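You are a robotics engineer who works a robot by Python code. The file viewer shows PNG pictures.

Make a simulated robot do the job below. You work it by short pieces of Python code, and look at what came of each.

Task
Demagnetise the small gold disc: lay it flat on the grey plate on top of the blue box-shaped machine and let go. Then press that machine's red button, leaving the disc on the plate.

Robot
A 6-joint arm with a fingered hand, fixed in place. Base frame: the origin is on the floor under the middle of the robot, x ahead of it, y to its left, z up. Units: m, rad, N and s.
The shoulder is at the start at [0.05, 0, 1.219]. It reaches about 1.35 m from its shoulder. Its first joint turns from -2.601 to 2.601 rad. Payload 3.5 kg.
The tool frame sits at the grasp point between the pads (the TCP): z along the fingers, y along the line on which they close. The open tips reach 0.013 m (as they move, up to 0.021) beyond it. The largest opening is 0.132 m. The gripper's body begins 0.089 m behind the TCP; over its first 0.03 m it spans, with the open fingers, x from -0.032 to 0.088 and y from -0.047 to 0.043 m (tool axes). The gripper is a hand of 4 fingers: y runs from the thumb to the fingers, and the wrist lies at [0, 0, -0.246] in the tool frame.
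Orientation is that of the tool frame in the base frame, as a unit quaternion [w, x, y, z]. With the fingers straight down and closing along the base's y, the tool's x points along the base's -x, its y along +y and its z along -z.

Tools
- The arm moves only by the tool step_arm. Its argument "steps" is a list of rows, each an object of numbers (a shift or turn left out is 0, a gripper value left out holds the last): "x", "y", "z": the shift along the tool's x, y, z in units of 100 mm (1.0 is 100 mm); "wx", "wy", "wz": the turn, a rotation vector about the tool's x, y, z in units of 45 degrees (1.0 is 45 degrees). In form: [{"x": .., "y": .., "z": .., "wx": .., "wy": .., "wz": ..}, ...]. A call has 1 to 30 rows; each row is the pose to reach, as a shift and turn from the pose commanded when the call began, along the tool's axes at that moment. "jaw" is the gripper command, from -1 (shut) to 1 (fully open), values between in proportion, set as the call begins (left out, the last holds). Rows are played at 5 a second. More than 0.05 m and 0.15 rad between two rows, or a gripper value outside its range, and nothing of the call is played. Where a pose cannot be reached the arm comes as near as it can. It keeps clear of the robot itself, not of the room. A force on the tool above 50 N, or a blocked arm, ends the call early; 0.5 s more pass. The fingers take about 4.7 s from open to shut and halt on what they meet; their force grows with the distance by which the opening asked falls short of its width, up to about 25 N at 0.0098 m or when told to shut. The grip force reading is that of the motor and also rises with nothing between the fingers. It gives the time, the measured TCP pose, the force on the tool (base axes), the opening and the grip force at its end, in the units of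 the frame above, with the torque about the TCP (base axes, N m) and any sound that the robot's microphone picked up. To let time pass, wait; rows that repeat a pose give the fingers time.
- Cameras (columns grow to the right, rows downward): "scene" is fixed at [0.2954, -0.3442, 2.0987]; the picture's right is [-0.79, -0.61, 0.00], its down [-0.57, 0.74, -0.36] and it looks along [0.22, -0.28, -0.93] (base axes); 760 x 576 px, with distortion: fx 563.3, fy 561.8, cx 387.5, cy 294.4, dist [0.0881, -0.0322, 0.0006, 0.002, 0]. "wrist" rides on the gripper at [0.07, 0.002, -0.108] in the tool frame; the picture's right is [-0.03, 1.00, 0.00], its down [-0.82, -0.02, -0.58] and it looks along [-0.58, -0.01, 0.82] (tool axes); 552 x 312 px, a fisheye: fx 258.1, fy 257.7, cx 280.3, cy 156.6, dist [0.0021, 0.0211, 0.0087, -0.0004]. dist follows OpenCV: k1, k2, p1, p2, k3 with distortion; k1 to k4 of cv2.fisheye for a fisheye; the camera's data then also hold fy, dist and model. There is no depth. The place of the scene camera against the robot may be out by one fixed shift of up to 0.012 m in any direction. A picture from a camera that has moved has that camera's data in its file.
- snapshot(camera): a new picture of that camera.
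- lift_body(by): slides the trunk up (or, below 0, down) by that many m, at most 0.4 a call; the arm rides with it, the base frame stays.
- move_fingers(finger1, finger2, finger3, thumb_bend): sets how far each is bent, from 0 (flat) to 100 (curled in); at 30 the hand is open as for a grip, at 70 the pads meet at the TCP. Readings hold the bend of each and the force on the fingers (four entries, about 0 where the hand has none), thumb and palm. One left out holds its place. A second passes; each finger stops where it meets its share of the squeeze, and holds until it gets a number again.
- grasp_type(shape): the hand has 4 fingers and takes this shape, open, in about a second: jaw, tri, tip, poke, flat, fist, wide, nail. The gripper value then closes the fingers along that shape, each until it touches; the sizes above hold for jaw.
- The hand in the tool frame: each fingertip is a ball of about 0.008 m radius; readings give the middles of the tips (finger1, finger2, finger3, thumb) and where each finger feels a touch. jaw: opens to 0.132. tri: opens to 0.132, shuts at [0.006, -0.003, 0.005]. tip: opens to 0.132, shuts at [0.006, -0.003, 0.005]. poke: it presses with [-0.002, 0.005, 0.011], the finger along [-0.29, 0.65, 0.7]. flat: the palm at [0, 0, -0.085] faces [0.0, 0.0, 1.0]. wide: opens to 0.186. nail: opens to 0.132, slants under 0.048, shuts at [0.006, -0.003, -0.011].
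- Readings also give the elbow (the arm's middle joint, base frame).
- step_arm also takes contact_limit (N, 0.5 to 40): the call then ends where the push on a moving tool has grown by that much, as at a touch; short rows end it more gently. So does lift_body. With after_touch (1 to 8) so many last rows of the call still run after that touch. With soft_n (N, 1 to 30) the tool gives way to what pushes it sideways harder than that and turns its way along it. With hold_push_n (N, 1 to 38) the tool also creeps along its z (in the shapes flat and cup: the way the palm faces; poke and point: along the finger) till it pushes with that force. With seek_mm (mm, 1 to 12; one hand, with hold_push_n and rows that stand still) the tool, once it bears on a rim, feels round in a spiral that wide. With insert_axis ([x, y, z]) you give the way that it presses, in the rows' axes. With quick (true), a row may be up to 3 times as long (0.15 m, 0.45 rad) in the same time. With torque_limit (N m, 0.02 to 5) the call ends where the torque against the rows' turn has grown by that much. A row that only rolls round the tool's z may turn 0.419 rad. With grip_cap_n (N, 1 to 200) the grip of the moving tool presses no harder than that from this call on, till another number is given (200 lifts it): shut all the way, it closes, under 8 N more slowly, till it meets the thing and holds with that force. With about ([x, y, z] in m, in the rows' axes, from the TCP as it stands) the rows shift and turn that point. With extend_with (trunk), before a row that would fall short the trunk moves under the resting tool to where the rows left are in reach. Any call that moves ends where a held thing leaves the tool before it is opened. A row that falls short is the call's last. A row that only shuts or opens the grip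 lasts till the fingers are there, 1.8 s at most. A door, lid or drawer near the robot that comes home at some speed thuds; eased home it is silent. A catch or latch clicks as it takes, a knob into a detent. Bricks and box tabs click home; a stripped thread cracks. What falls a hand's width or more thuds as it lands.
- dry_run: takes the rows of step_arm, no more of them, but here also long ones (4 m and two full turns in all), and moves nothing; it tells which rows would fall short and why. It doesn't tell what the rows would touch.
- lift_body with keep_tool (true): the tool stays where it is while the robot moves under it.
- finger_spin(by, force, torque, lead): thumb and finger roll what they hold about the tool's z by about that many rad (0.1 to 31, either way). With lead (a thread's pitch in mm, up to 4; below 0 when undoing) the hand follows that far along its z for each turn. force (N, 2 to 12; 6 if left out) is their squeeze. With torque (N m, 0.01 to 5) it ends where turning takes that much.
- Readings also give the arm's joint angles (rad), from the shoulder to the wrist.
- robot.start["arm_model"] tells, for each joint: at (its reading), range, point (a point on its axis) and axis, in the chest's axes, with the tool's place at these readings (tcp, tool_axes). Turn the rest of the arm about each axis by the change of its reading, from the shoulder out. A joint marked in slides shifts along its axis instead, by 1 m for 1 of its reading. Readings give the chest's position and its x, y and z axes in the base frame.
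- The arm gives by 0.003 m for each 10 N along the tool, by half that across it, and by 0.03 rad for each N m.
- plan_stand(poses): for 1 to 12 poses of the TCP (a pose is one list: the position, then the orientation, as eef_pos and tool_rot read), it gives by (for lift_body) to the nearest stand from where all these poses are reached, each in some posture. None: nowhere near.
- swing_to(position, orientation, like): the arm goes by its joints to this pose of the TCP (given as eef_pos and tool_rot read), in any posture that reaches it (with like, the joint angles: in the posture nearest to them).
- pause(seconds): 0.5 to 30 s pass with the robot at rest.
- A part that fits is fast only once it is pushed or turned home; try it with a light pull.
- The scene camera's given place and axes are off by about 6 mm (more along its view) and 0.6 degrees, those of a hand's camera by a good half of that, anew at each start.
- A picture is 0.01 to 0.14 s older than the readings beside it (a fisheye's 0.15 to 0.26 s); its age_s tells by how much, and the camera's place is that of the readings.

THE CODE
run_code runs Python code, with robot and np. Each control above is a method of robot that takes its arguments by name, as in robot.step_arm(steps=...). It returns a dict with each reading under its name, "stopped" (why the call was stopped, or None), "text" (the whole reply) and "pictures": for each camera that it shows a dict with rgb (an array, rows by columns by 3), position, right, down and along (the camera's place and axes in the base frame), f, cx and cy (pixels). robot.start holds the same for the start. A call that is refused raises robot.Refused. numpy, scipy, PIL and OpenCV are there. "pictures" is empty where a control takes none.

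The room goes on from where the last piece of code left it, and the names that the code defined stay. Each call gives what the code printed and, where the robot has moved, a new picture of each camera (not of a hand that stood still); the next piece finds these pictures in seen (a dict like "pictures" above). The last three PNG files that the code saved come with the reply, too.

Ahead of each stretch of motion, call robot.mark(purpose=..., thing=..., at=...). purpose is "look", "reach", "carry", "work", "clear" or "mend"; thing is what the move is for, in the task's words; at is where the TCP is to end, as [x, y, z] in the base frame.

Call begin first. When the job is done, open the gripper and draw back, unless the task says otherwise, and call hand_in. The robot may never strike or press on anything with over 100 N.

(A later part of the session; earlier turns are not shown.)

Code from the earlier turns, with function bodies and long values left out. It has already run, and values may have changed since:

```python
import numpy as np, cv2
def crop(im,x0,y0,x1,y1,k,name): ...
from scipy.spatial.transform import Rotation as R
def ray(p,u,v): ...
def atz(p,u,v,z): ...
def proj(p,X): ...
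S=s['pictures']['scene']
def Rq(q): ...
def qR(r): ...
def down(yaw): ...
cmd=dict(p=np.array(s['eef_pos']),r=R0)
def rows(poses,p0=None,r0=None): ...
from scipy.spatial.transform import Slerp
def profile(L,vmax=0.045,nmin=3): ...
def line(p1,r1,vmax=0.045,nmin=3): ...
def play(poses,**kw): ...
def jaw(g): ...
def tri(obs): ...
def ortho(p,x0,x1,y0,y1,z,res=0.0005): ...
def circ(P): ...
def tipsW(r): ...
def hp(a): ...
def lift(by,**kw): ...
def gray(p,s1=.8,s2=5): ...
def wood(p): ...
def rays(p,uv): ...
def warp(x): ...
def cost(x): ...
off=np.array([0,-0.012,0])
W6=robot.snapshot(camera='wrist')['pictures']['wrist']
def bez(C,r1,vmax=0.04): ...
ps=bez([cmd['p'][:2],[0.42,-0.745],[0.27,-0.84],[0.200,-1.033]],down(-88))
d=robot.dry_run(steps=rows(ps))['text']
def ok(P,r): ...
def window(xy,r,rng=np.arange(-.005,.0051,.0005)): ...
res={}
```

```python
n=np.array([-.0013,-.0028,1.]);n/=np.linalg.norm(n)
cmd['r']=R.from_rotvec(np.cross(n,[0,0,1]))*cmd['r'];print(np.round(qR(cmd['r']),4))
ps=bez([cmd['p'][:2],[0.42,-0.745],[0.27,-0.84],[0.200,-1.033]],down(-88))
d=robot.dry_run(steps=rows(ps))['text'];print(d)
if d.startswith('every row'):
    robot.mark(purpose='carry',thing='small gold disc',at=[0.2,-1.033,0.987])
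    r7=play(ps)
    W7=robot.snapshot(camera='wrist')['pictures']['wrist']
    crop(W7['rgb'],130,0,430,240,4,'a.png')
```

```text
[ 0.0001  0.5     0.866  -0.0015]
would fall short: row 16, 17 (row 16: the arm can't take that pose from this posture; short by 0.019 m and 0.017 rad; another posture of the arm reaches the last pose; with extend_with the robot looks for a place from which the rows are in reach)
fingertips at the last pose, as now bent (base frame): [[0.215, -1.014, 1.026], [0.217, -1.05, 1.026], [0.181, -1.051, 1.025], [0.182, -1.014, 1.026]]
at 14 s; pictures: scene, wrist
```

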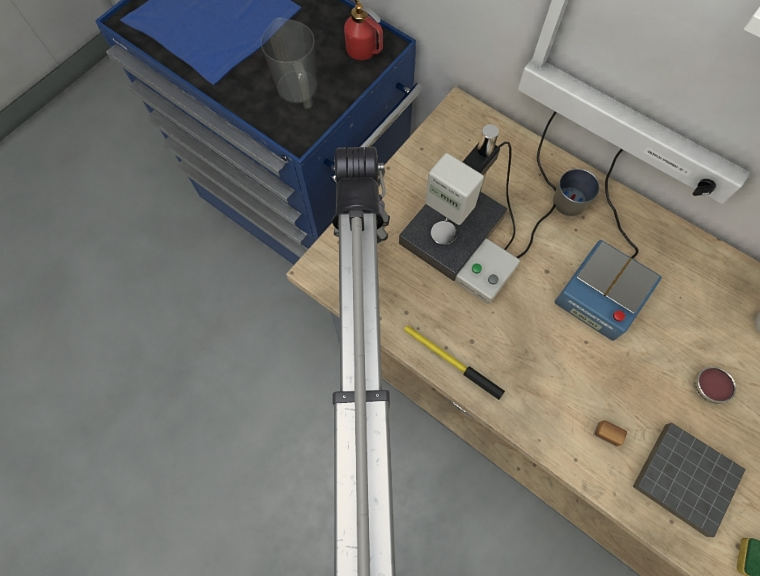

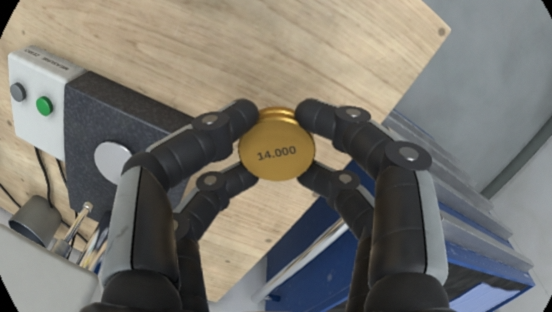

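```python
for vm in (.04,.032,.026):
    ps=bez([cmd['p'][:2],[0.42,-0.745],[0.27,-0.84],[0.200,-1.033]],down(-88),vm)
    for dz in (-.002,-.001,-.0005,0,.0005,.001,.002):
        q=[(p+[0,0,dz*(i+1)/len(ps)],r) for i,(p,r) in enumerate(ps)]
        print(vm,len(ps),dz,robot.dry_run(steps=rows(q))['text'][:150].split('\n')[0])
```

```text
0.04 19 -0.002 every row is in reach
0.04 19 -0.001 every row is in reach
0.04 19 -0.0005 every row is in reach
0.04 19 0 would fall short: row 16, 17 (row 16: the arm can't take that pose from this posture; short by 0.019 m and 0.017 rad; another posture of the arm reach
0.04 19 0.0005 would fall short: row 14, 16, 17, 18 (row 14: the arm can't take that pose from this posture; short by 0.01 m and 0.0 rad; another posture of the arm 
0.04 19 0.001 would fall short: row 14, 15, 16, 17, 18, 19 (row 14: the arm can't take that pose from this posture; short by 0.02 m and 0.017 rad; another posture o
0.04 19 0.002 would fall short: row 13, 14, 15, 16, 17, 18, 19 (row 13: the arm can't take that pose from this posture; short by 0.01 m and 0.0 rad; no clear postur
0.032 23 -0.002 every row is in reach
0.032 23 -0.001 every row is in reach
0.032 23 -0.0005 every row is in reach
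0.032 23 0 would fall short: row 16 (row 16: the arm can't take that pose from this posture; short by 0.01 m and 0.0 rad; another posture of the arm reaches the 
0.032 23 0.0005 would fall short: row 16, 17, 18 (row 16: the arm can't take that pose from this posture; short by 0.02 m and 0.017 rad; another posture of the arm re
0.032 23 0.001 would fall short: row 16, 17, 18, 19, 21 (row 16: the arm can't take that pose from this posture; short by 0.029 m and 0.017 rad; another posture of t
0.032 23 0.002 would fall short: row 14, 15, 16, 17, 18, 19, 20, 21, 22, 23 (row 14: the arm can't take that pose from this posture; short by 0.021 m and 0.017 rad; 
0.026 27 -0.002 every row is in reach
0.026 27 -0.001 every row is in reach
0.026 27 -0.0005 every row is in reach
0.026 27 0 every row is in reach
0.026 27 0.0005 would fall short: row 16 (row 16: the arm can't take that pose from this posture; short by 0.009 m and 0.0 rad; another posture of the arm reaches the
0.026 27 0.001 would fall short: row 16, 17, 18, 19, 21, 25, 26, 27 (row 16: the arm can't take that pose from this posture; short by 0.016 m and 0.017 rad; another 
0.026 27 0.002 would fall short: row 14, 15, 16, 17, 18, 19, 20, 21, 22, 23, 24, 25, 26, 27 (row 14: the arm can't take that pose from this posture; short by 0.009 m
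at 14 s; pictures: scene, wrist
```

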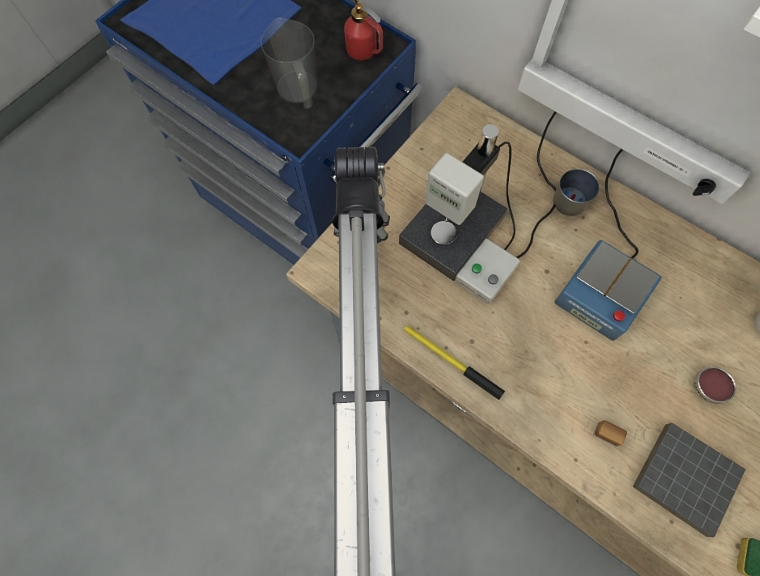

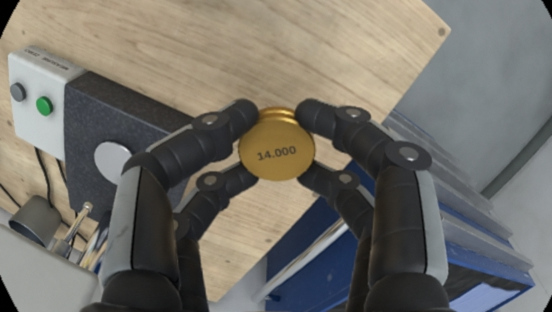

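```python
def level(ps):
    p0=cmd['p'];L=np.cumsum([np.linalg.norm(b[0][:2]-a[:2]) for a,b in zip([p0]+[p for p,_ in ps[:-1]],ps)]);L=L/max(L[-1],1e-9)
    mk=lambda dz:[(p+[0,0,dz*l],r) for l,(p,r) in zip(L,ps)]
    g=[dz for dz in np.arange(-.005,.0051,.0005) if robot.dry_run(steps=rows(mk(dz)))['text'].startswith('every row')]
    print('band',np.round(g,4)); assert g
    return mk(float(np.median(g)))
ps=level(bez([cmd['p'][:2],[0.42,-0.745],[0.27,-0.84],[0.200,-1.033]],down(-88),.034))
robot.mark(purpose='carry',thing='small gold disc',at=[0.2,-1.033,0.987])
r7=play(ps)
W7=robot.snapshot(camera='wrist')['pictures']['wrist']
crop(W7['rgb'],100,0,460,260,4,'a.png')
```

```text
band [-0.0035 -0.003  -0.0025 -0.002  -0.0015 -0.001  -0.0005]
time: 18.1
eef_pos: [0.2095, -1.0016, 1.0295]
tool_rot: [-0.002, 0.686, 0.727, 0.001]
force: [-1.0, -0.1, -0.2]
wrist_torque: [0.0, 0.02, -0.01]
finger_gap: 0.0213
finger_force: 9.7
shape: jaw
bend: [65.0, 64.0, 64.0, 64.0]
finger forces: [8.9, 9.4, 10.3, 0.1, 8.3, 0.0]
fingertips: [[0.0181, 0.0166, 0.0054], [-0.0185, 0.0175, 0.0053], [-0.0186, -0.0178, 0.0049], [0.0191, -0.0159, 0.0044]]
touch: [[0.014, 0.0132, 0.005], [-0.0138, 0.0134, 0.005], [-0.0151, -0.014, 0.0049], [0.0151, -0.0132, 0.0032]]
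joint angles: [1.414, 0.0, 0.251, 0.284, 0.0, -1.576, -1.471]
elbow: [0.1922, -0.9044, 1.277]
out of reach, approached as far as the arm can: row 19 (row 19: the arm can't take that pose from this posture; short by 0.013 m and 0.017 rad)
joints allow a turn about the tool's z of: [4.363, -1.396]
trunk travel left (down, up): [-0.941, 0.029]
chest position: [-0.0002, 0.0003, 1.2764]
chest axes: [[1.0, -0.0001, -0.0001], [0.0001, 1.0, 0.0], [0.0001, 0.0, 1.0]]
at 18 s; pictures: scene, wrist, a.png
```

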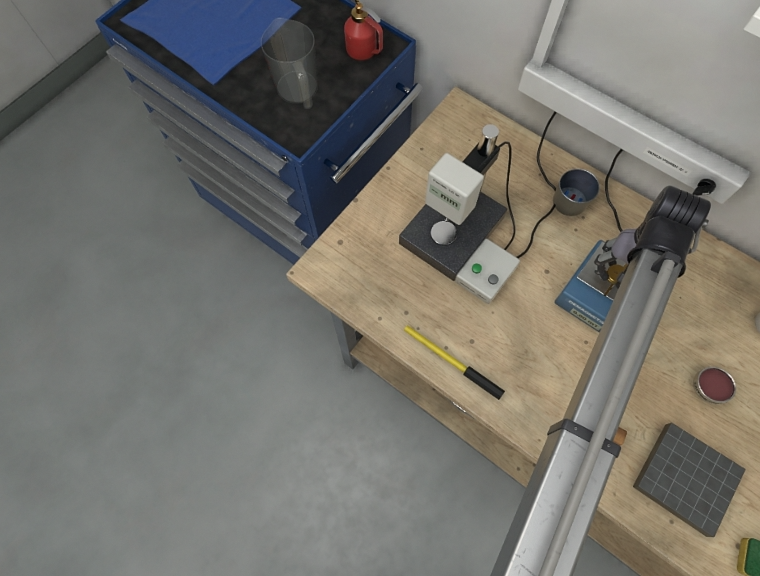

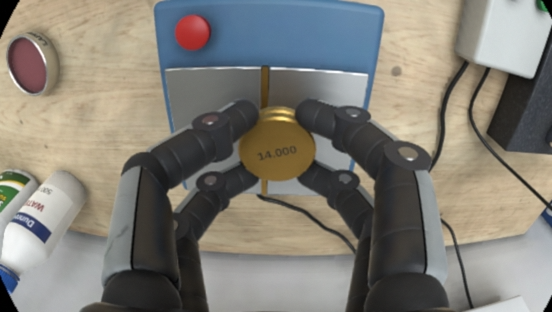

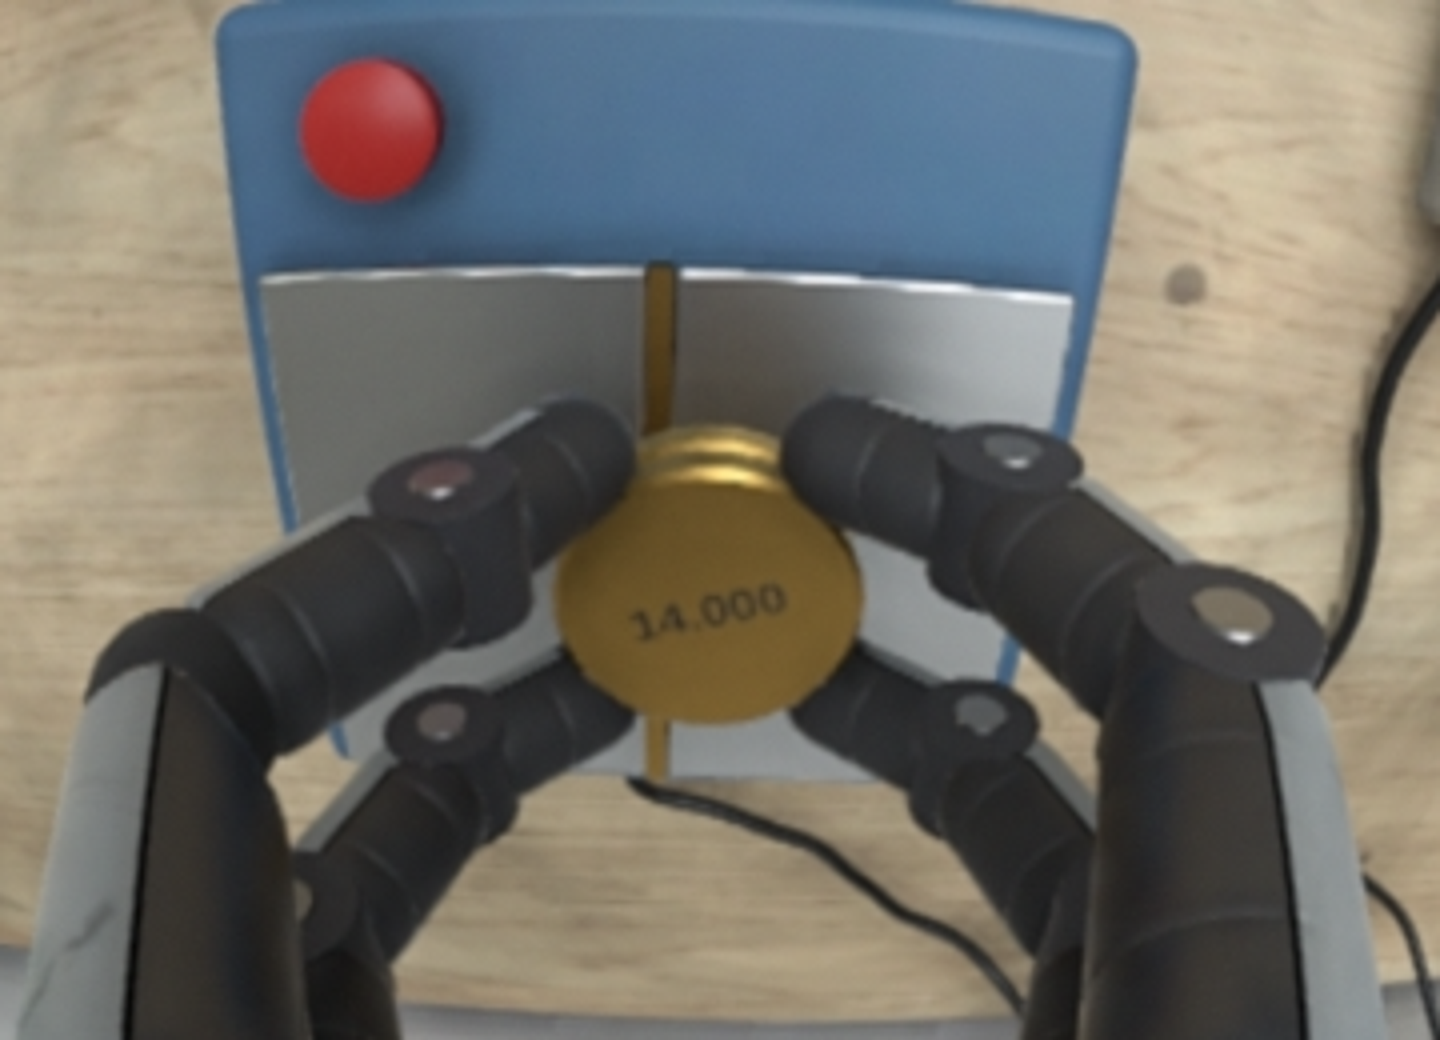

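```python
print(r7['stopped'])
print(robot.dry_run(steps=[dict(x=0)])['text'])
print(tipsW(r7))
cmd['p']=np.array(r7['eef_pos']);cmd['r']=Rq(r7['tool_rot'])
w=lambda u,v:(100+u/4-.5,v/4-.5)
sc=lambda u,v:(540+u/7-.5,225+v/7-.5)
F=dict(FR=(w(262,278),sc(657,617)),FL=(w(1074,297),sc(260,366)),midF=(w(662,266),sc(457,490)),midB=(w(657,780),sc(636,234)),btn=(w(370,130),sc(555,634)))
corr=Rq(r7['tool_rot']).apply([.0033,.0011,0])
for k,(a,b) in F.items(): print(k,tri([(W7,*a),(S,*b)]))
for z in (.965,.97,.975,.98):
    print(z,'width wrist',np.linalg.norm(atz(W7,*F['FR'][0],z)-atz(W7,*F['FL'][0],z)),'scene',np.linalg.norm(atz(S,*F['FR'][1],z)-atz(S,*F['FL'][1],z)))
    for k,(a,b) in F.items(): print('   ',k,atz(W7,*a,z)+corr,atz(S,*b,z))
    print('   btn dia',np.linalg.norm(atz(W7,*w(300,130),z)-atz(W7,*w(441,130),z)))
print('knot',atz(W7,*w(1185,285),.9)+corr,atz(S,*sc(48,326),.9))
```

```text
None
every row is in reach
fingertips at the last pose, as now bent (base frame): [[0.226, -0.982, 1.025], [0.229, -1.018, 1.025], [0.193, -1.02, 1.025], [0.193, -0.983, 1.026]]
[[ 0.225  -0.9825  1.0242]
 [ 0.228  -1.019   1.0241]
 [ 0.1928 -1.0212  1.0245]
 [ 0.1925 -0.9834  1.0252]]
FR (array([ 0.1308, -0.9744,  0.9693]), [0.0038, 0.0038])
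FL (array([ 0.269 , -0.9754,  0.9667]), [0.0038, 0.0038])
midF (array([ 0.198 , -0.9828,  0.9477]), [0.0002, 0.0002])
midB (array([ 0.2026, -1.0482,  1.0159]), [0.0016, 0.0016])
btn (array([ 0.1512, -0.9519,  0.9644]), [0.0023, 0.0023])
0.965 width wrist 0.14641708182121 scene 0.13431857401894612
    FR [ 0.1267 -0.9752  0.965 ] [ 0.1326 -0.9733  0.965 ]
    FL [ 0.2731 -0.9758  0.965 ] [ 0.2669 -0.9726  0.965 ]
    midF [ 0.2    -0.9748  0.965 ] [ 0.1993 -0.9732  0.965 ]
    midB [ 0.199  -1.0938  0.965 ] [ 0.1999 -1.0811  0.965 ]
    btn [ 0.1502 -0.9496  0.965 ] [ 0.1533 -0.9502  0.965 ]
   btn dia 0.02537423885999135
0.97 width wrist 0.1422072749833374 scene 0.13372618373042647
    FR [ 0.1291 -0.9739  0.97  ] [ 0.1333 -0.9705  0.97  ]
    FL [ 0.2713 -0.9744  0.97  ] [ 0.2671 -0.9699  0.97  ]
    midF [ 0.2002 -0.9735  0.97  ] [ 0.1997 -0.9704  0.97  ]
    midB [ 0.1993 -1.0891  0.97  ] [ 0.2003 -1.0778  0.97  ]
    btn [ 0.1519 -0.949   0.97  ] [ 0.1539 -0.9476  0.97  ]
   btn dia 0.02464467477546023
0.975 width wrist 0.1379974681454647 scene 0.13313379344190673
    FR [ 0.1314 -0.9725  0.975 ] [ 0.1341 -0.9677  0.975 ]
    FL [ 0.2694 -0.973   0.975 ] [ 0.2672 -0.9671  0.975 ]
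    midF [ 0.2005 -0.9721  0.975 ] [ 0.2001 -0.9676  0.975 ]
    midB [ 0.1996 -1.0843  0.975 ] [ 0.2007 -1.0746  0.975 ]
    btn [ 0.1535 -0.9484  0.975 ] [ 0.1546 -0.9449  0.975 ]
   btn dia 0.02391511069092918
0.98 width wrist 0.1337876613075921 scene 0.13254140315338717
    FR [ 0.1338 -0.9711  0.98  ] [ 0.1348 -0.965   0.98  ]
    FL [ 0.2676 -0.9716  0.98  ] [ 0.2673 -0.9643  0.98  ]
    midF [ 0.2008 -0.9708  0.98  ] [ 0.2005 -0.9649  0.98  ]
    midB [ 0.1999 -1.0795  0.98  ] [ 0.2011 -1.0713  0.98  ]
    btn [ 0.1552 -0.9477  0.98  ] [ 0.1552 -0.9422  0.98  ]
   btn dia 0.023185546606398055
knot [ 0.3262 -0.9871  0.9   ] [ 0.3267 -0.9791  0.9   ]
at 18 s; pictures: scene, wrist
```

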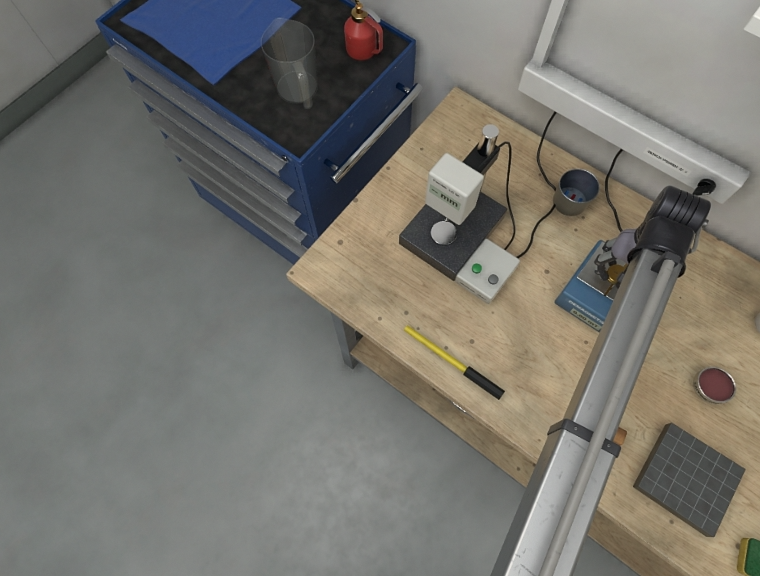

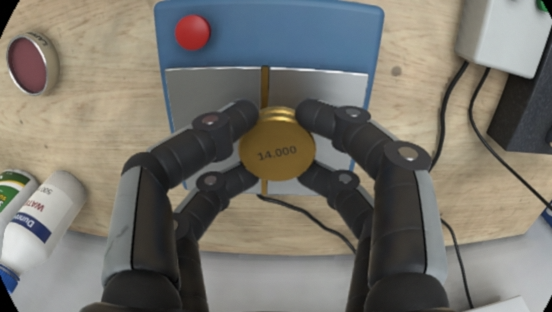

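```python
def play(poses,**kw):
    res=robot.step_arm(steps=rows(poses),**kw)
    if res['stopped'] is None and 'out of reach' not in res['text']:
        cmd['p']=np.array(poses[-1][0]); cmd['r']=poses[-1][1]
    else:
        cmd['p']=np.array(res['eef_pos']); cmd['r']=Rq(res['tool_rot'])
    print(res['text']); return res
ps=level(line([0.2005,-1.025,cmd['p'][2]],down(-87),vmax=0.009))
robot.mark(purpose='carry',thing='small gold disc',at=[0.2005,-1.025,0.9955])
r8=play(ps)
if np.linalg.norm(np.array(r8['eef_pos'][:2])-[0.2005,-1.025])<0.006:
    r9=lift(-0.040,contact_limit=2.5)
W9=robot.snapshot(camera='wrist')['pictures']['wrist']
crop(W9['rgb'],190,60,370,220,6,'a.png')
```

```text
band [-0.003  -0.0025 -0.002  -0.0015 -0.001  -0.0005 -0.      0.0005  0.001
  0.0015]
time: 19.8
eef_pos: [0.2019, -1.0251, 1.0294]
tool_rot: [-0.002, 0.686, 0.728, 0.001]
force: [1.0, -0.1, -1.7]
wrist_torque: [-0.02, -0.02, 0.01]
finger_gap: 0.0214
finger_force: 10.1
shape: jaw
bend: [65.0, 64.0, 64.0, 64.0]
finger forces: [9.3, 9.5, 10.5, 0.1, 8.6, 0.0]
fingertips: [[0.0176, 0.0155, 0.0039], [-0.0185, 0.0175, 0.0053], [-0.0186, -0.0178, 0.0049], [0.0191, -0.0159, 0.0044]]
touch: [[0.0138, 0.0127, 0.0045], [-0.0138, 0.014, 0.0048], [-0.0148, -0.0148, 0.0053], [0.0141, -0.0137, 0.0039]]
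joint angles: [1.424, 0.0, 0.262, 0.295, -0.002, -1.574, -1.484]
elbow: [0.1876, -0.9258, 1.2757]
joints allow a turn about the tool's z of: [4.363, -1.396]
trunk travel left (down, up): [-0.941, 0.029]
chest position: [-0.0003, 0.0001, 1.2764]
chest axes: [[1.0, 0.0, 0.0], [0.0, 1.0, 0.0002], [0.0, -0.0002, 1.0]]
time: 22.7
eef_pos: [0.2006, -1.0253, 0.994]
tool_rot: [-0.002, 0.686, 0.728, 0.001]
force: [-0.3, 0.0, -1.7]
wrist_torque: [0.03, -0.02, 0.01]
finger_gap: 0.0211
finger_force: 10.3
shape: jaw
bend: [65.0, 64.0, 64.0, 64.0]
finger forces: [9.5, 9.0, 10.8, 0.0, 8.7, 0.1]
fingertips: [[0.0176, 0.0155, 0.0039], [-0.0185, 0.0175, 0.0053], [-0.0186, -0.0178, 0.0049], [0.0191, -0.0159, 0.0044]]
touch: [[0.0147, 0.0132, 0.004], [-0.0142, 0.0137, 0.0054], [-0.0155, -0.0141, 0.0057], [0.0151, -0.0129, 0.0038]]
joint angles: [1.424, 0.0, 0.262, 0.295, -0.002, -1.574, -1.484]
elbow: [0.187, -0.9268, 1.2394]
trunk travel left (down, up): [-0.904, 0.066]
chest position: [-0.0003, 0.0005, 1.2404]
chest axes: [[1.0, 0.0, 0.0], [0.0, 1.0, 0.0], [0.0, 0.0, 1.0]]
stopped: the force on the tool changed by as much as was asked; the commanded pose is now the measured one
at 23 s; pictures: scene, wrist, a.png
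```

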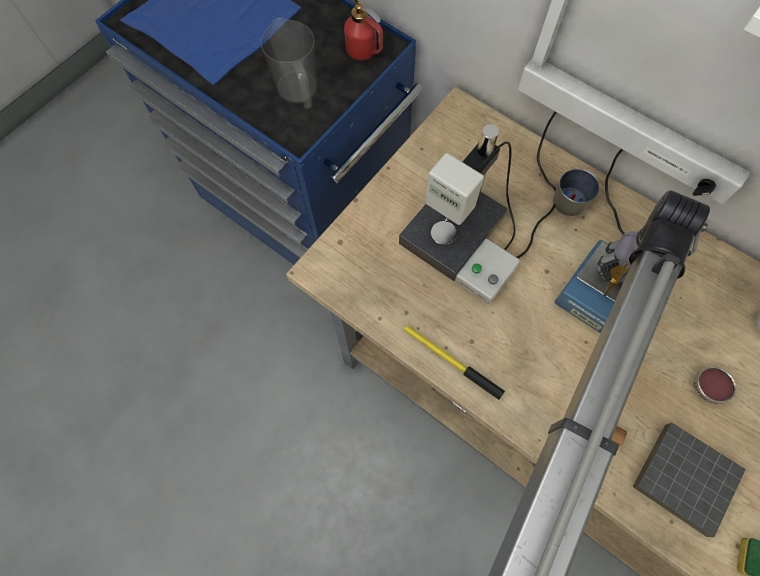

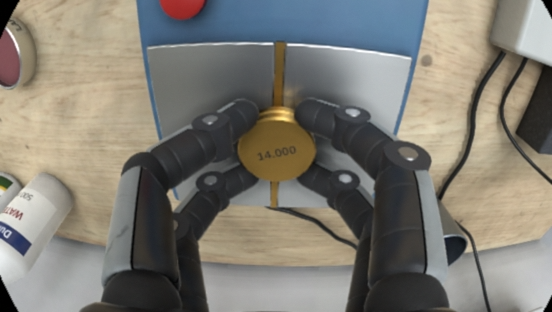

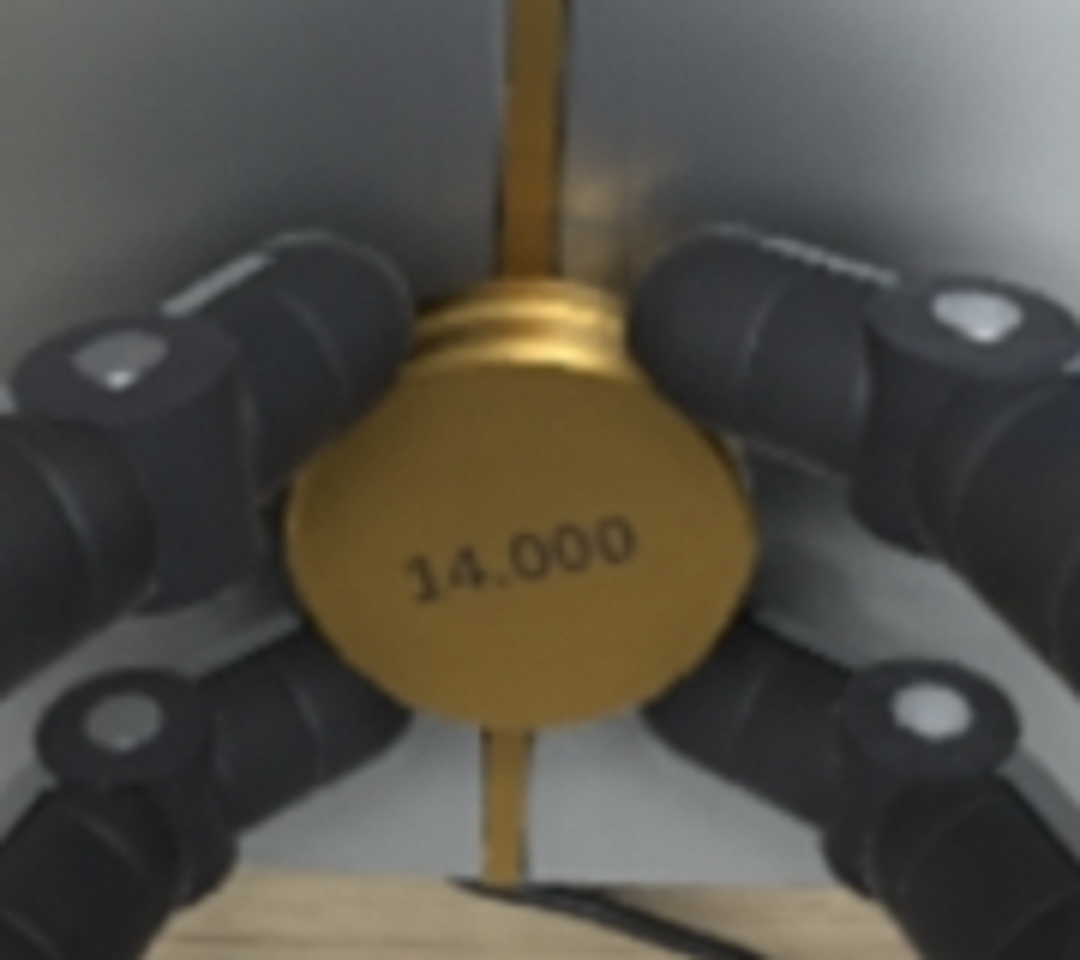

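```python
cmd['p']=np.array(r9['eef_pos']);cmd['r']=Rq(r9['tool_rot'])
T=[tri([(W7,*F['FR'][0]),(W9,147.5,46.5)]),tri([(W7,*F['FL'][0]),(W9,411,57)])];print(T)
zp=np.mean([t[0][2] for t in T])
if abs(r9['eef_pos'][2]-0.0135-zp)<0.004:
    robot.mark(purpose='clear',thing='small gold disc',at=[0.2006,-1.0253,1.034])
    r10=play([(cmd['p'],cmd['r'])]*2,jaw=jaw(0.052))
    if r10['finger_gap']>0.042:
        r11=lift(0.04)
W11=robot.snapshot(camera='wrist')['pictures']['wrist']
crop(W11['rgb'],130,0,430,220,4,'a.png')
S11=robot.snapshot(camera='scene')['pictures']['scene']
crop(S11['rgb'],540,225,680,355,7,'b.png')
```

```text
[(array([ 0.1246, -0.9793,  0.963 ]), [0.0002, 0.0002]), (array([ 0.2709, -0.9786,  0.97  ]), [0.0009, 0.0009])]
at 23 s; pictures: a.png, b.png
```

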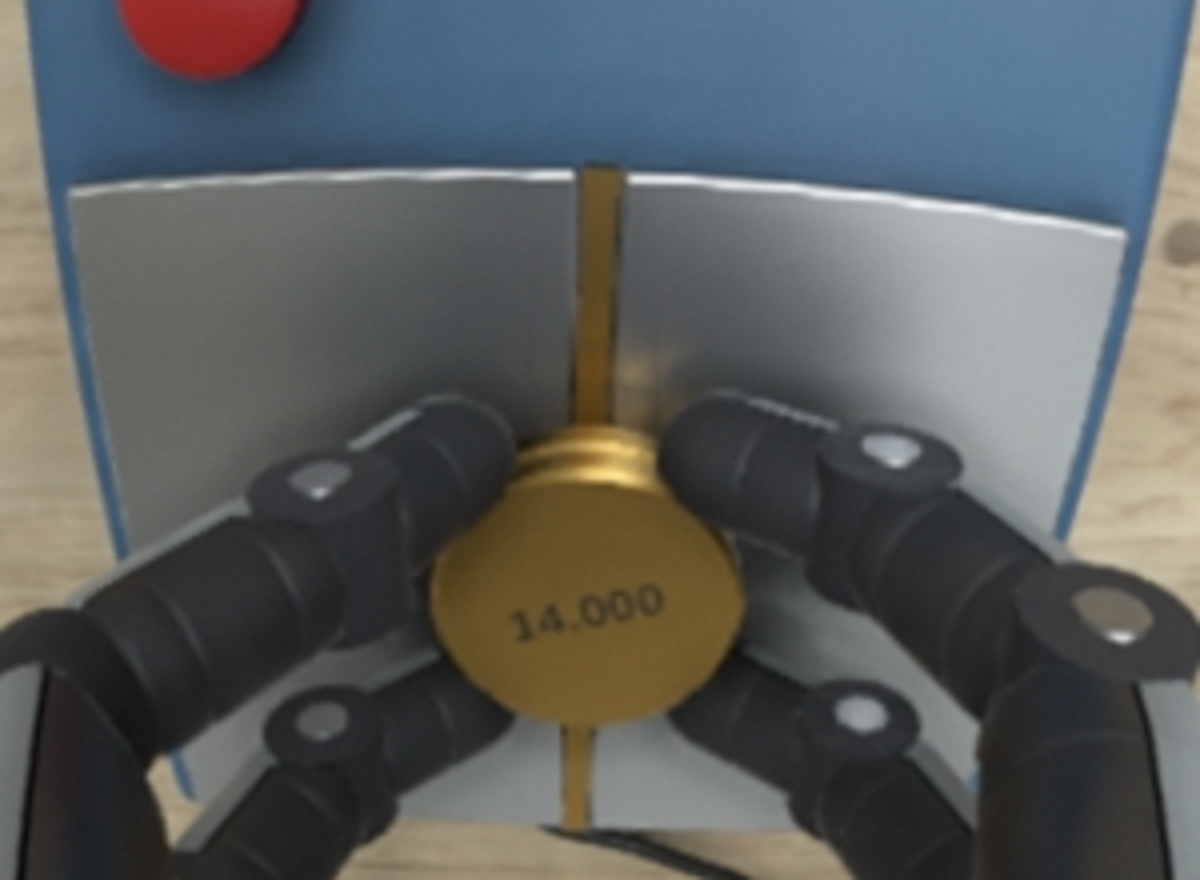

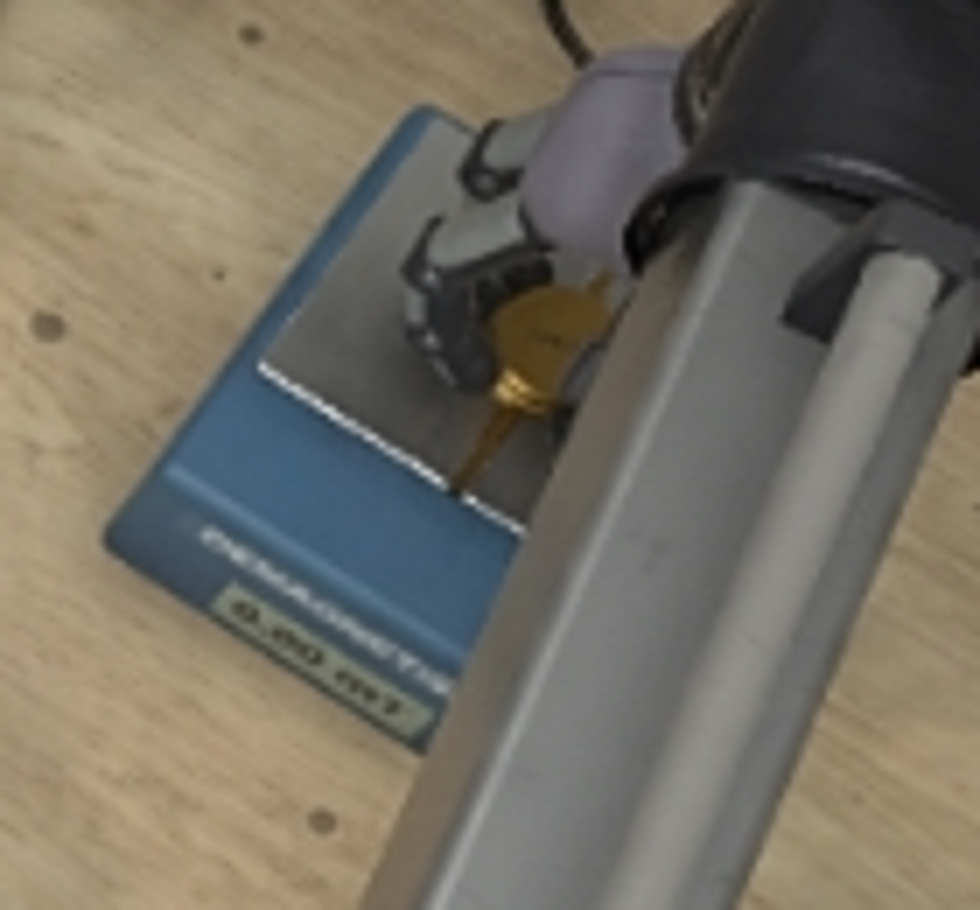

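```python
for z in (.965,.97,.975,.98):
    a=atz(W7,*F['FR'][0],z);b=atz(W7,*F['FL'][0],z);c=atz(W11,147,47,z);d=atz(W11,411,57.5,z)
    print(z,np.linalg.norm(a-b),np.linalg.norm(c-d),a,c,b,d, atz(W7,*F['midB'][0],z),atz(W11,130+576/4-.5,829/4-.5,z))
print(W7['position'],W11['position'],W7['along'],W11['along'])
print(tri([(W7,*w(1185,285)),(W11,426,60.5)]))
print(robot.pause(seconds=0.5)['text'])
```

```text
0.965 0.14641708182121 0.14922855401822172 [ 0.1258 -0.9786  0.965 ] [ 0.1251 -0.9793  0.965 ] [ 0.2722 -0.9791  0.965 ] [ 0.2743 -0.9805  0.965 ] [ 0.1981 -1.0972  0.965 ] [ 0.1989 -1.0988  0.965 ]
0.97 0.1422072749833374 0.14376230661828687 [ 0.1282 -0.9772  0.97  ] [ 0.1278 -0.9785  0.97  ] [ 0.2704 -0.9778  0.97  ] [ 0.2716 -0.9797  0.97  ] [ 0.1984 -1.0924  0.97  ] [ 0.1989 -1.0935  0.97  ]
0.975 0.1379974681454647 0.138296059218352 [ 0.1305 -0.9759  0.975 ] [ 0.1305 -0.9776  0.975 ] [ 0.2685 -0.9764  0.975 ] [ 0.2688 -0.9788  0.975 ] [ 0.1987 -1.0876  0.975 ] [ 0.1989 -1.0883  0.975 ]
0.98 0.1337876613075921 0.13282981181841708 [ 0.1329 -0.9745  0.98  ] [ 0.1332 -0.9768  0.98  ] [ 0.2667 -0.975   0.98  ] [ 0.2661 -0.9779  0.98  ] [ 0.199  -1.0829  0.98  ] [ 0.199  -1.0831  0.98  ]
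[ 0.2082 -0.9313  1.1389] [ 0.1995 -0.9562  1.1015] [ 0.018  -0.5752 -0.8178] [ 0.0178 -0.5743 -0.8184]
(array([ 0.3298, -0.9932,  0.8919]), [0.0008, 0.0008])
time: 23.2
eef_pos: [0.2005, -1.0254, 0.994]
tool_rot: [-0.002, 0.686, 0.728, 0.001]
force: [0.6, 0.3, -1.8]
mean force: [0.04, 0.06, -1.46]
wrist_torque: [-0.01, 0.0, -0.01]
finger_gap: 0.0211
finger_force: 9.7
shape: jaw
bend: [65.0, 64.0, 64.0, 64.0]
finger forces: [9.4, 9.4, 10.9, 0.0, 9.0, 0.0]
fingertips: [[0.0176, 0.0155, 0.0039], [-0.0185, 0.0175, 0.0053], [-0.0186, -0.0178, 0.0049], [0.0191, -0.0159, 0.0044]]
touch: [[0.0142, 0.0132, 0.0038], [-0.014, 0.0142, 0.0055], [-0.0149, -0.0139, 0.0049], [0.0146, -0.0123, 0.0035]]
joint angles: [1.424, 0.0, 0.262, 0.295, -0.002, -1.574, -1.484]
elbow: [0.1857, -0.9259, 1.241]
trunk travel left (down, up): [-0.904, 0.066]
chest position: [-0.0003, 0.0004, 1.2404]
chest axes: [[1.0, 0.0, 0.0], [0.0, 1.0, 0.0001], [0.0, -0.0001, 1.0]]
at 23 s; pictures: scene, wrist
```

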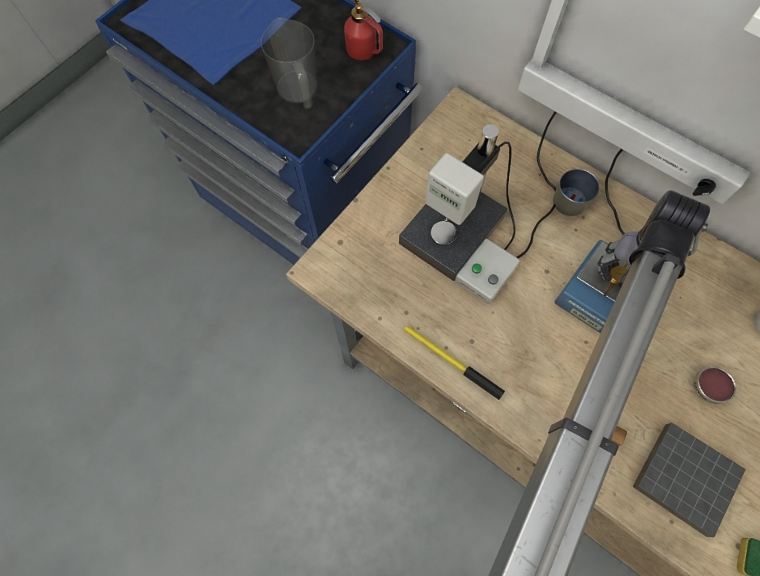

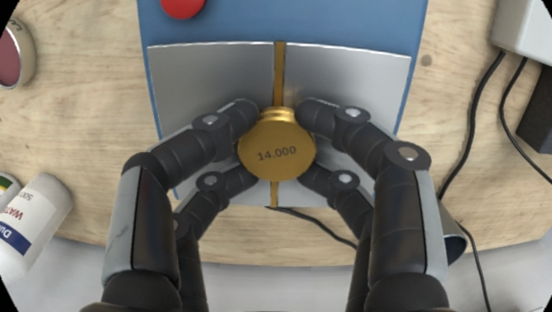

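```python
robot.mark(purpose='carry',thing='small gold disc',at=[0.2005,-1.0253,0.9928])
r10=lift(-0.0012)
if r10['force'][2]>-0.5:
    robot.mark(purpose='clear',thing='small gold disc',at=[0.2006,-1.0253,1.033])
    r10=play([(cmd['p'],cmd['r'])]*2,jaw=jaw(0.052))
    if r10['finger_gap']>0.042:
        r11=lift(0.04)
W12=robot.snapshot(camera='wrist')['pictures']['wrist']
crop(W12['rgb'],130,0,430,220,4,'a.png')
S12=robot.snapshot(camera='scene')['pictures']['scene']
crop(S12['rgb'],540,225,680,355,7,'b.png')
```

```text
time: 24.1
eef_pos: [0.2005, -1.0254, 0.9918]
tool_rot: [-0.001, 0.686, 0.728, 0.0]
force: [-0.5, -1.0, 2.3]
wrist_torque: [-0.07, -0.01, 0.01]
finger_gap: 0.0212
finger_force: 10.0
shape: jaw
bend: [65.0, 64.0, 64.0, 64.0]
finger forces: [9.5, 11.3, 12.5, 0.1, 9.0, 0.0]
fingertips: [[0.0176, 0.0155, 0.0039], [-0.0175, 0.0181, 0.0043], [-0.0186, -0.0178, 0.0049], [0.0191, -0.0159, 0.0044]]
touch: [[0.0144, 0.0129, 0.0037], [-0.0152, 0.0157, 0.0062], [-0.0153, -0.0143, 0.0051], [0.0159, -0.0126, 0.0036]]
joint angles: [1.424, 0.0, 0.262, 0.295, -0.002, -1.573, -1.484]
elbow: [0.1862, -0.9271, 1.2395]
trunk travel left (down, up): [-0.903, 0.067]
chest position: [-0.0, 0.0007, 1.2393]
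chest axes: [[1.0, 0.0, 0.0001], [0.0, 1.0, -0.0002], [-0.0001, 0.0002, 1.0]]
time: 27.0
eef_pos: [0.2, -1.0234, 0.9917]
tool_rot: [0.001, 0.686, 0.727, 0.001]
force: [-0.8, -0.1, 13.4]
mean force: [-0.58, -0.19, 8.11]
wrist_torque: [-0.07, -0.15, 0.06]
finger_gap: 0.053
finger_force: 0.1
shape: jaw
bend: [54.0, 54.0, 54.0, 54.0]
finger forces: [4.3, 4.1, 4.5, 0.1, 0.1, 0.1]
fingertips: [[0.0177, 0.0344, 0.0053], [-0.0181, 0.0352, 0.0048], [-0.018, -0.0346, 0.0054], [0.0182, -0.0339, 0.005]]
touch: [[0.0187, 0.0349, 0.0137], [-0.018, 0.0343, 0.0146], [-0.0175, -0.0341, 0.0134], -]
joint angles: [1.426, 0.0, 0.262, 0.295, 0.002, -1.571, -1.485]
elbow: [0.1879, -0.9282, 1.2349]
joints allow a turn about the tool's z of: [4.363, -1.396]
trunk travel left (down, up): [-0.903, 0.067]
chest position: [-0.0009, 0.0014, 1.2376]
chest axes: [[1.0, 0.0, 0.0004], [0.0, 1.0, -0.0012], [-0.0004, 0.0012, 1.0]]
time: 28.1
eef_pos: [0.2001, -1.0252, 1.0307]
tool_rot: [-0.002, 0.686, 0.728, 0.0]
force: [0.3, 0.2, -0.4]
wrist_torque: [0.0, 0.04, 0.0]
finger_gap: 0.0522
finger_force: 0.1
shape: jaw
bend: [54.0, 54.0, 54.0, 54.0]
finger forces: [0.1, 0.0, 0.0, 0.0, 0.1, 0.0]
fingertips: [[0.0178, 0.0337, 0.0049], [-0.0188, 0.0345, 0.0045], [-0.018, -0.0346, 0.0054], [0.0182, -0.0339, 0.005]]
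joint angles: [1.424, 0.0, 0.262, 0.295, -0.002, -1.574, -1.484]
elbow: [0.1869, -0.9266, 1.2771]
trunk travel left (down, up): [-0.943, 0.027]
chest position: [-0.0005, -0.0002, 1.2785]
chest axes: [[1.0, 0.0, 0.0], [0.0, 1.0, 0.0001], [0.0, -0.0001, 1.0]]
at 28 s; pictures: scene, wrist, a.png, b.png
```

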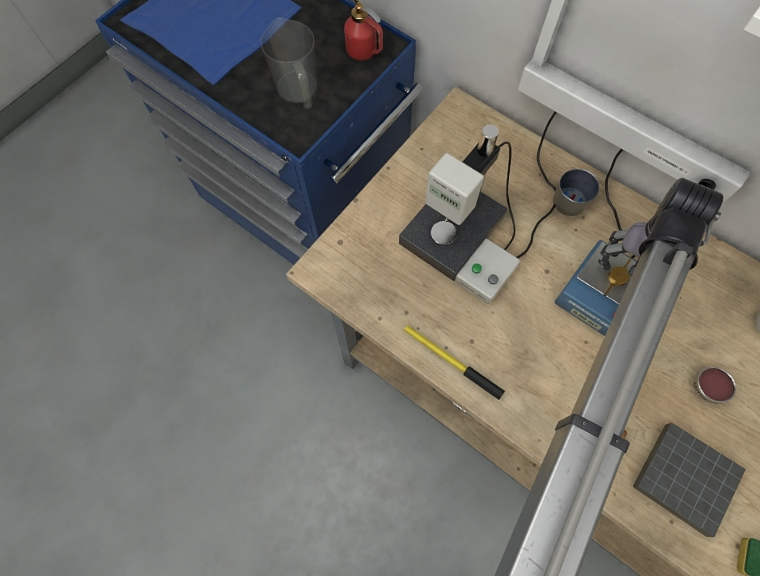

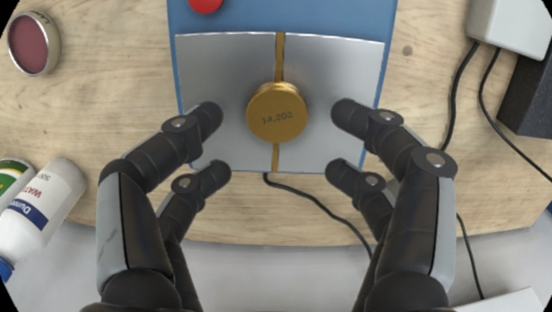

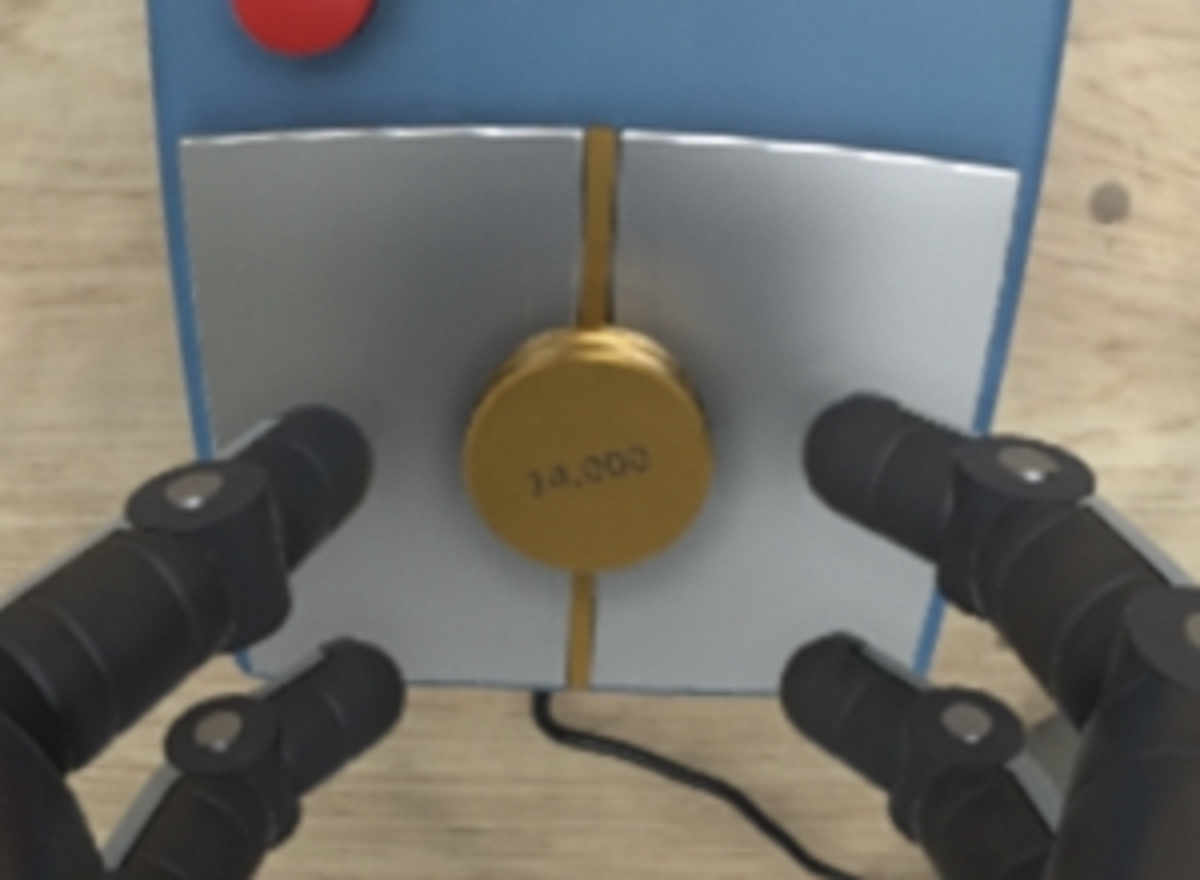

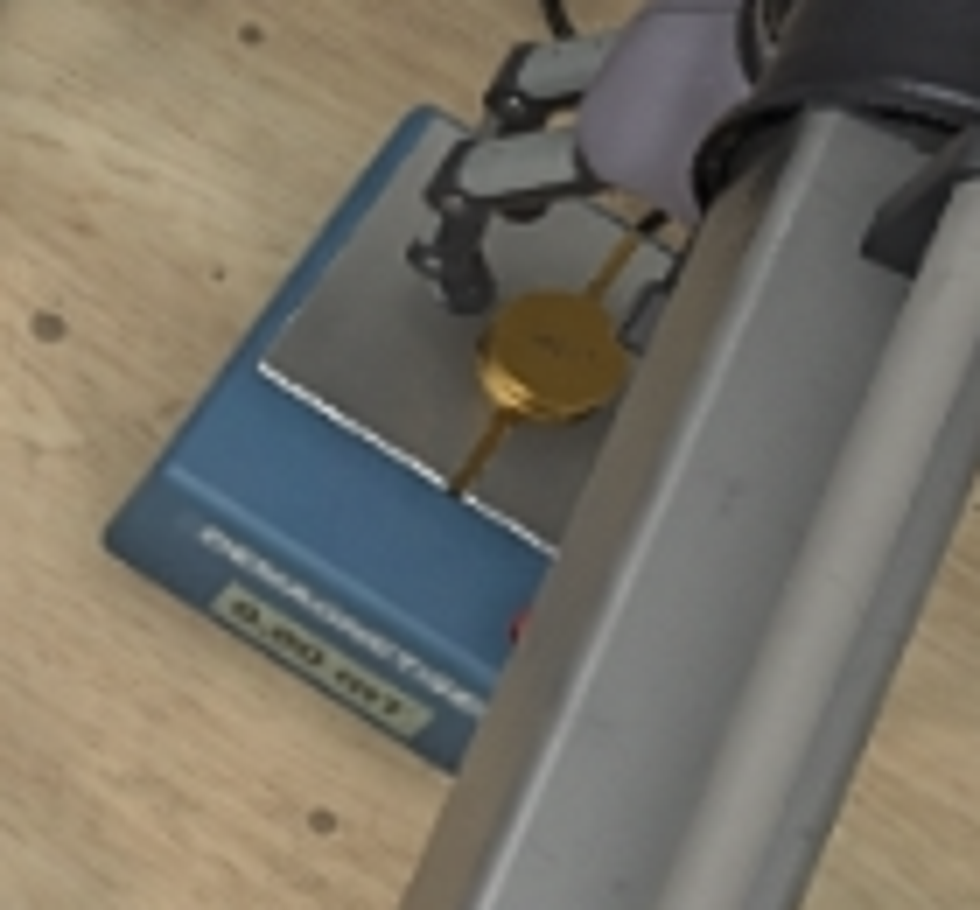

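```python
def redrim(p):
    a=p['rgb'].astype(float);m=cv2.resize(a[...,0]-a[...,2],None,fx=4,fy=4,interpolation=cv2.INTER_CUBIC)
    g=cv2.resize(a[...,0]-a[...,1],None,fx=4,fy=4,interpolation=cv2.INTER_CUBIC)
    mm=((m>25)&(g>45)).astype(np.uint8);mm[:,:400]=0
    c=max(cv2.findContours(mm,cv2.RETR_EXTERNAL,cv2.CHAIN_APPROX_NONE)[0],key=cv2.contourArea)[:,0]
    c=c[c[:,1]>4];return (c+.5)/4-.5
for z in (.98,.985,.99):
    print(z,[circ(np.array([atz(p,u,v,z)+corr for u,v in redrim(p)[::5]]))[0] for p in (W7,W11,W12)])
btn=np.array([0.1565,-0.948])
robot.mark(purpose='reach',thing='red button',at=[btn[0],btn[1],1.0])
r13=robot.grasp_type(shape='poke');print(r13['text'])
ft=np.array(r13['fingertips']);tip=ft[np.argmax(ft[:,2])]
P=np.r_[btn,0]-cmd['r'].apply(tip);P[2]=cmd['p'][2];print(P)
r14=play(level(line(P,cmd['r'],vmax=0.018)))
W14=robot.snapshot(camera='wrist')['pictures']['wrist']
crop(W14['rgb'],130,0,430,220,4,'a.png')
```

```text
0.98 [array([ 0.1551, -0.9479,  0.0114]), array([ 0.155 , -0.9496,  0.0115]), array([ 0.1546, -0.9492,  0.0113])]
0.985 [array([ 0.1568, -0.9472,  0.011 ]), array([ 0.1569, -0.9497,  0.011 ]), array([ 0.156 , -0.9493,  0.0109])]
0.99 [array([ 0.1585, -0.9466,  0.0106]), array([ 0.1587, -0.9499,  0.0106]), array([ 0.1574, -0.9494,  0.0106])]
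time: 29.7
eef_pos: [0.2, -1.0252, 1.0308]
tool_rot: [-0.002, 0.686, 0.728, 0.0]
force: [-0.1, 0.7, 0.1]
wrist_torque: [-0.01, -0.01, -0.01]
finger_gap: 0.0
finger_force: 0.1
shape: poke
bend: [79.0, 80.0, 80.0, 32.0]
finger forces: [0.0, 0.0, 0.0, 0.1, 0.0, 0.0]
fingertips: [[0.018, 0.0107, -0.0289], [-0.0179, 0.0087, -0.0297], [-0.0181, -0.0099, -0.0321], [0.0015, 0.0025, 0.0046]]
joint angles: [1.424, 0.0, 0.262, 0.295, -0.002, -1.574, -1.484]
elbow: [0.1869, -0.9266, 1.2771]
trunk travel left (down, up): [-0.943, 0.027]
chest position: [-0.0005, -0.0001, 1.2785]
chest axes: [[1.0, 0.0, 0.0], [0.0, 1.0, 0.0], [0.0, 0.0, 1.0]]
[ 0.1541 -0.9497  1.0307]
band [-0.002  -0.0015 -0.001  -0.0005 -0.      0.0005  0.001   0.0015  0.002
  0.0025]
time: 31.9
eef_pos: [0.1541, -0.9502, 1.031]
tool_rot: [-0.002, 0.686, 0.728, 0.0]
force: [0.3, 0.0, -0.1]
wrist_torque: [0.02, -0.03, 0.02]
finger_gap: 0.0
finger_force: 0.0
shape: poke
bend: [80.0, 81.0, 81.0, 31.0]
finger forces: [0.0, 0.0, 0.1, 0.1, 0.0, 0.0]
fingertips: [[0.018, 0.0112, -0.0329], [-0.0181, 0.0109, -0.0332], [-0.0183, -0.0112, -0.0328], [-0.0002, -0.0001, 0.0045]]
joint angles: [1.463, 0.0, 0.222, 0.253, -0.002, -1.574, -1.52]
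elbow: [0.1424, -0.8507, 1.2792]
joints allow a turn about the tool's z of: [4.538, -1.396]
trunk travel left (down, up): [-0.943, 0.027]
chest position: [-0.0005, -0.0002, 1.2785]
chest axes: [[1.0, 0.0, 0.0], [0.0, 1.0, 0.0001], [0.0, -0.0001, 1.0]]
at 32 s; pictures: scene, wrist, a.png
```

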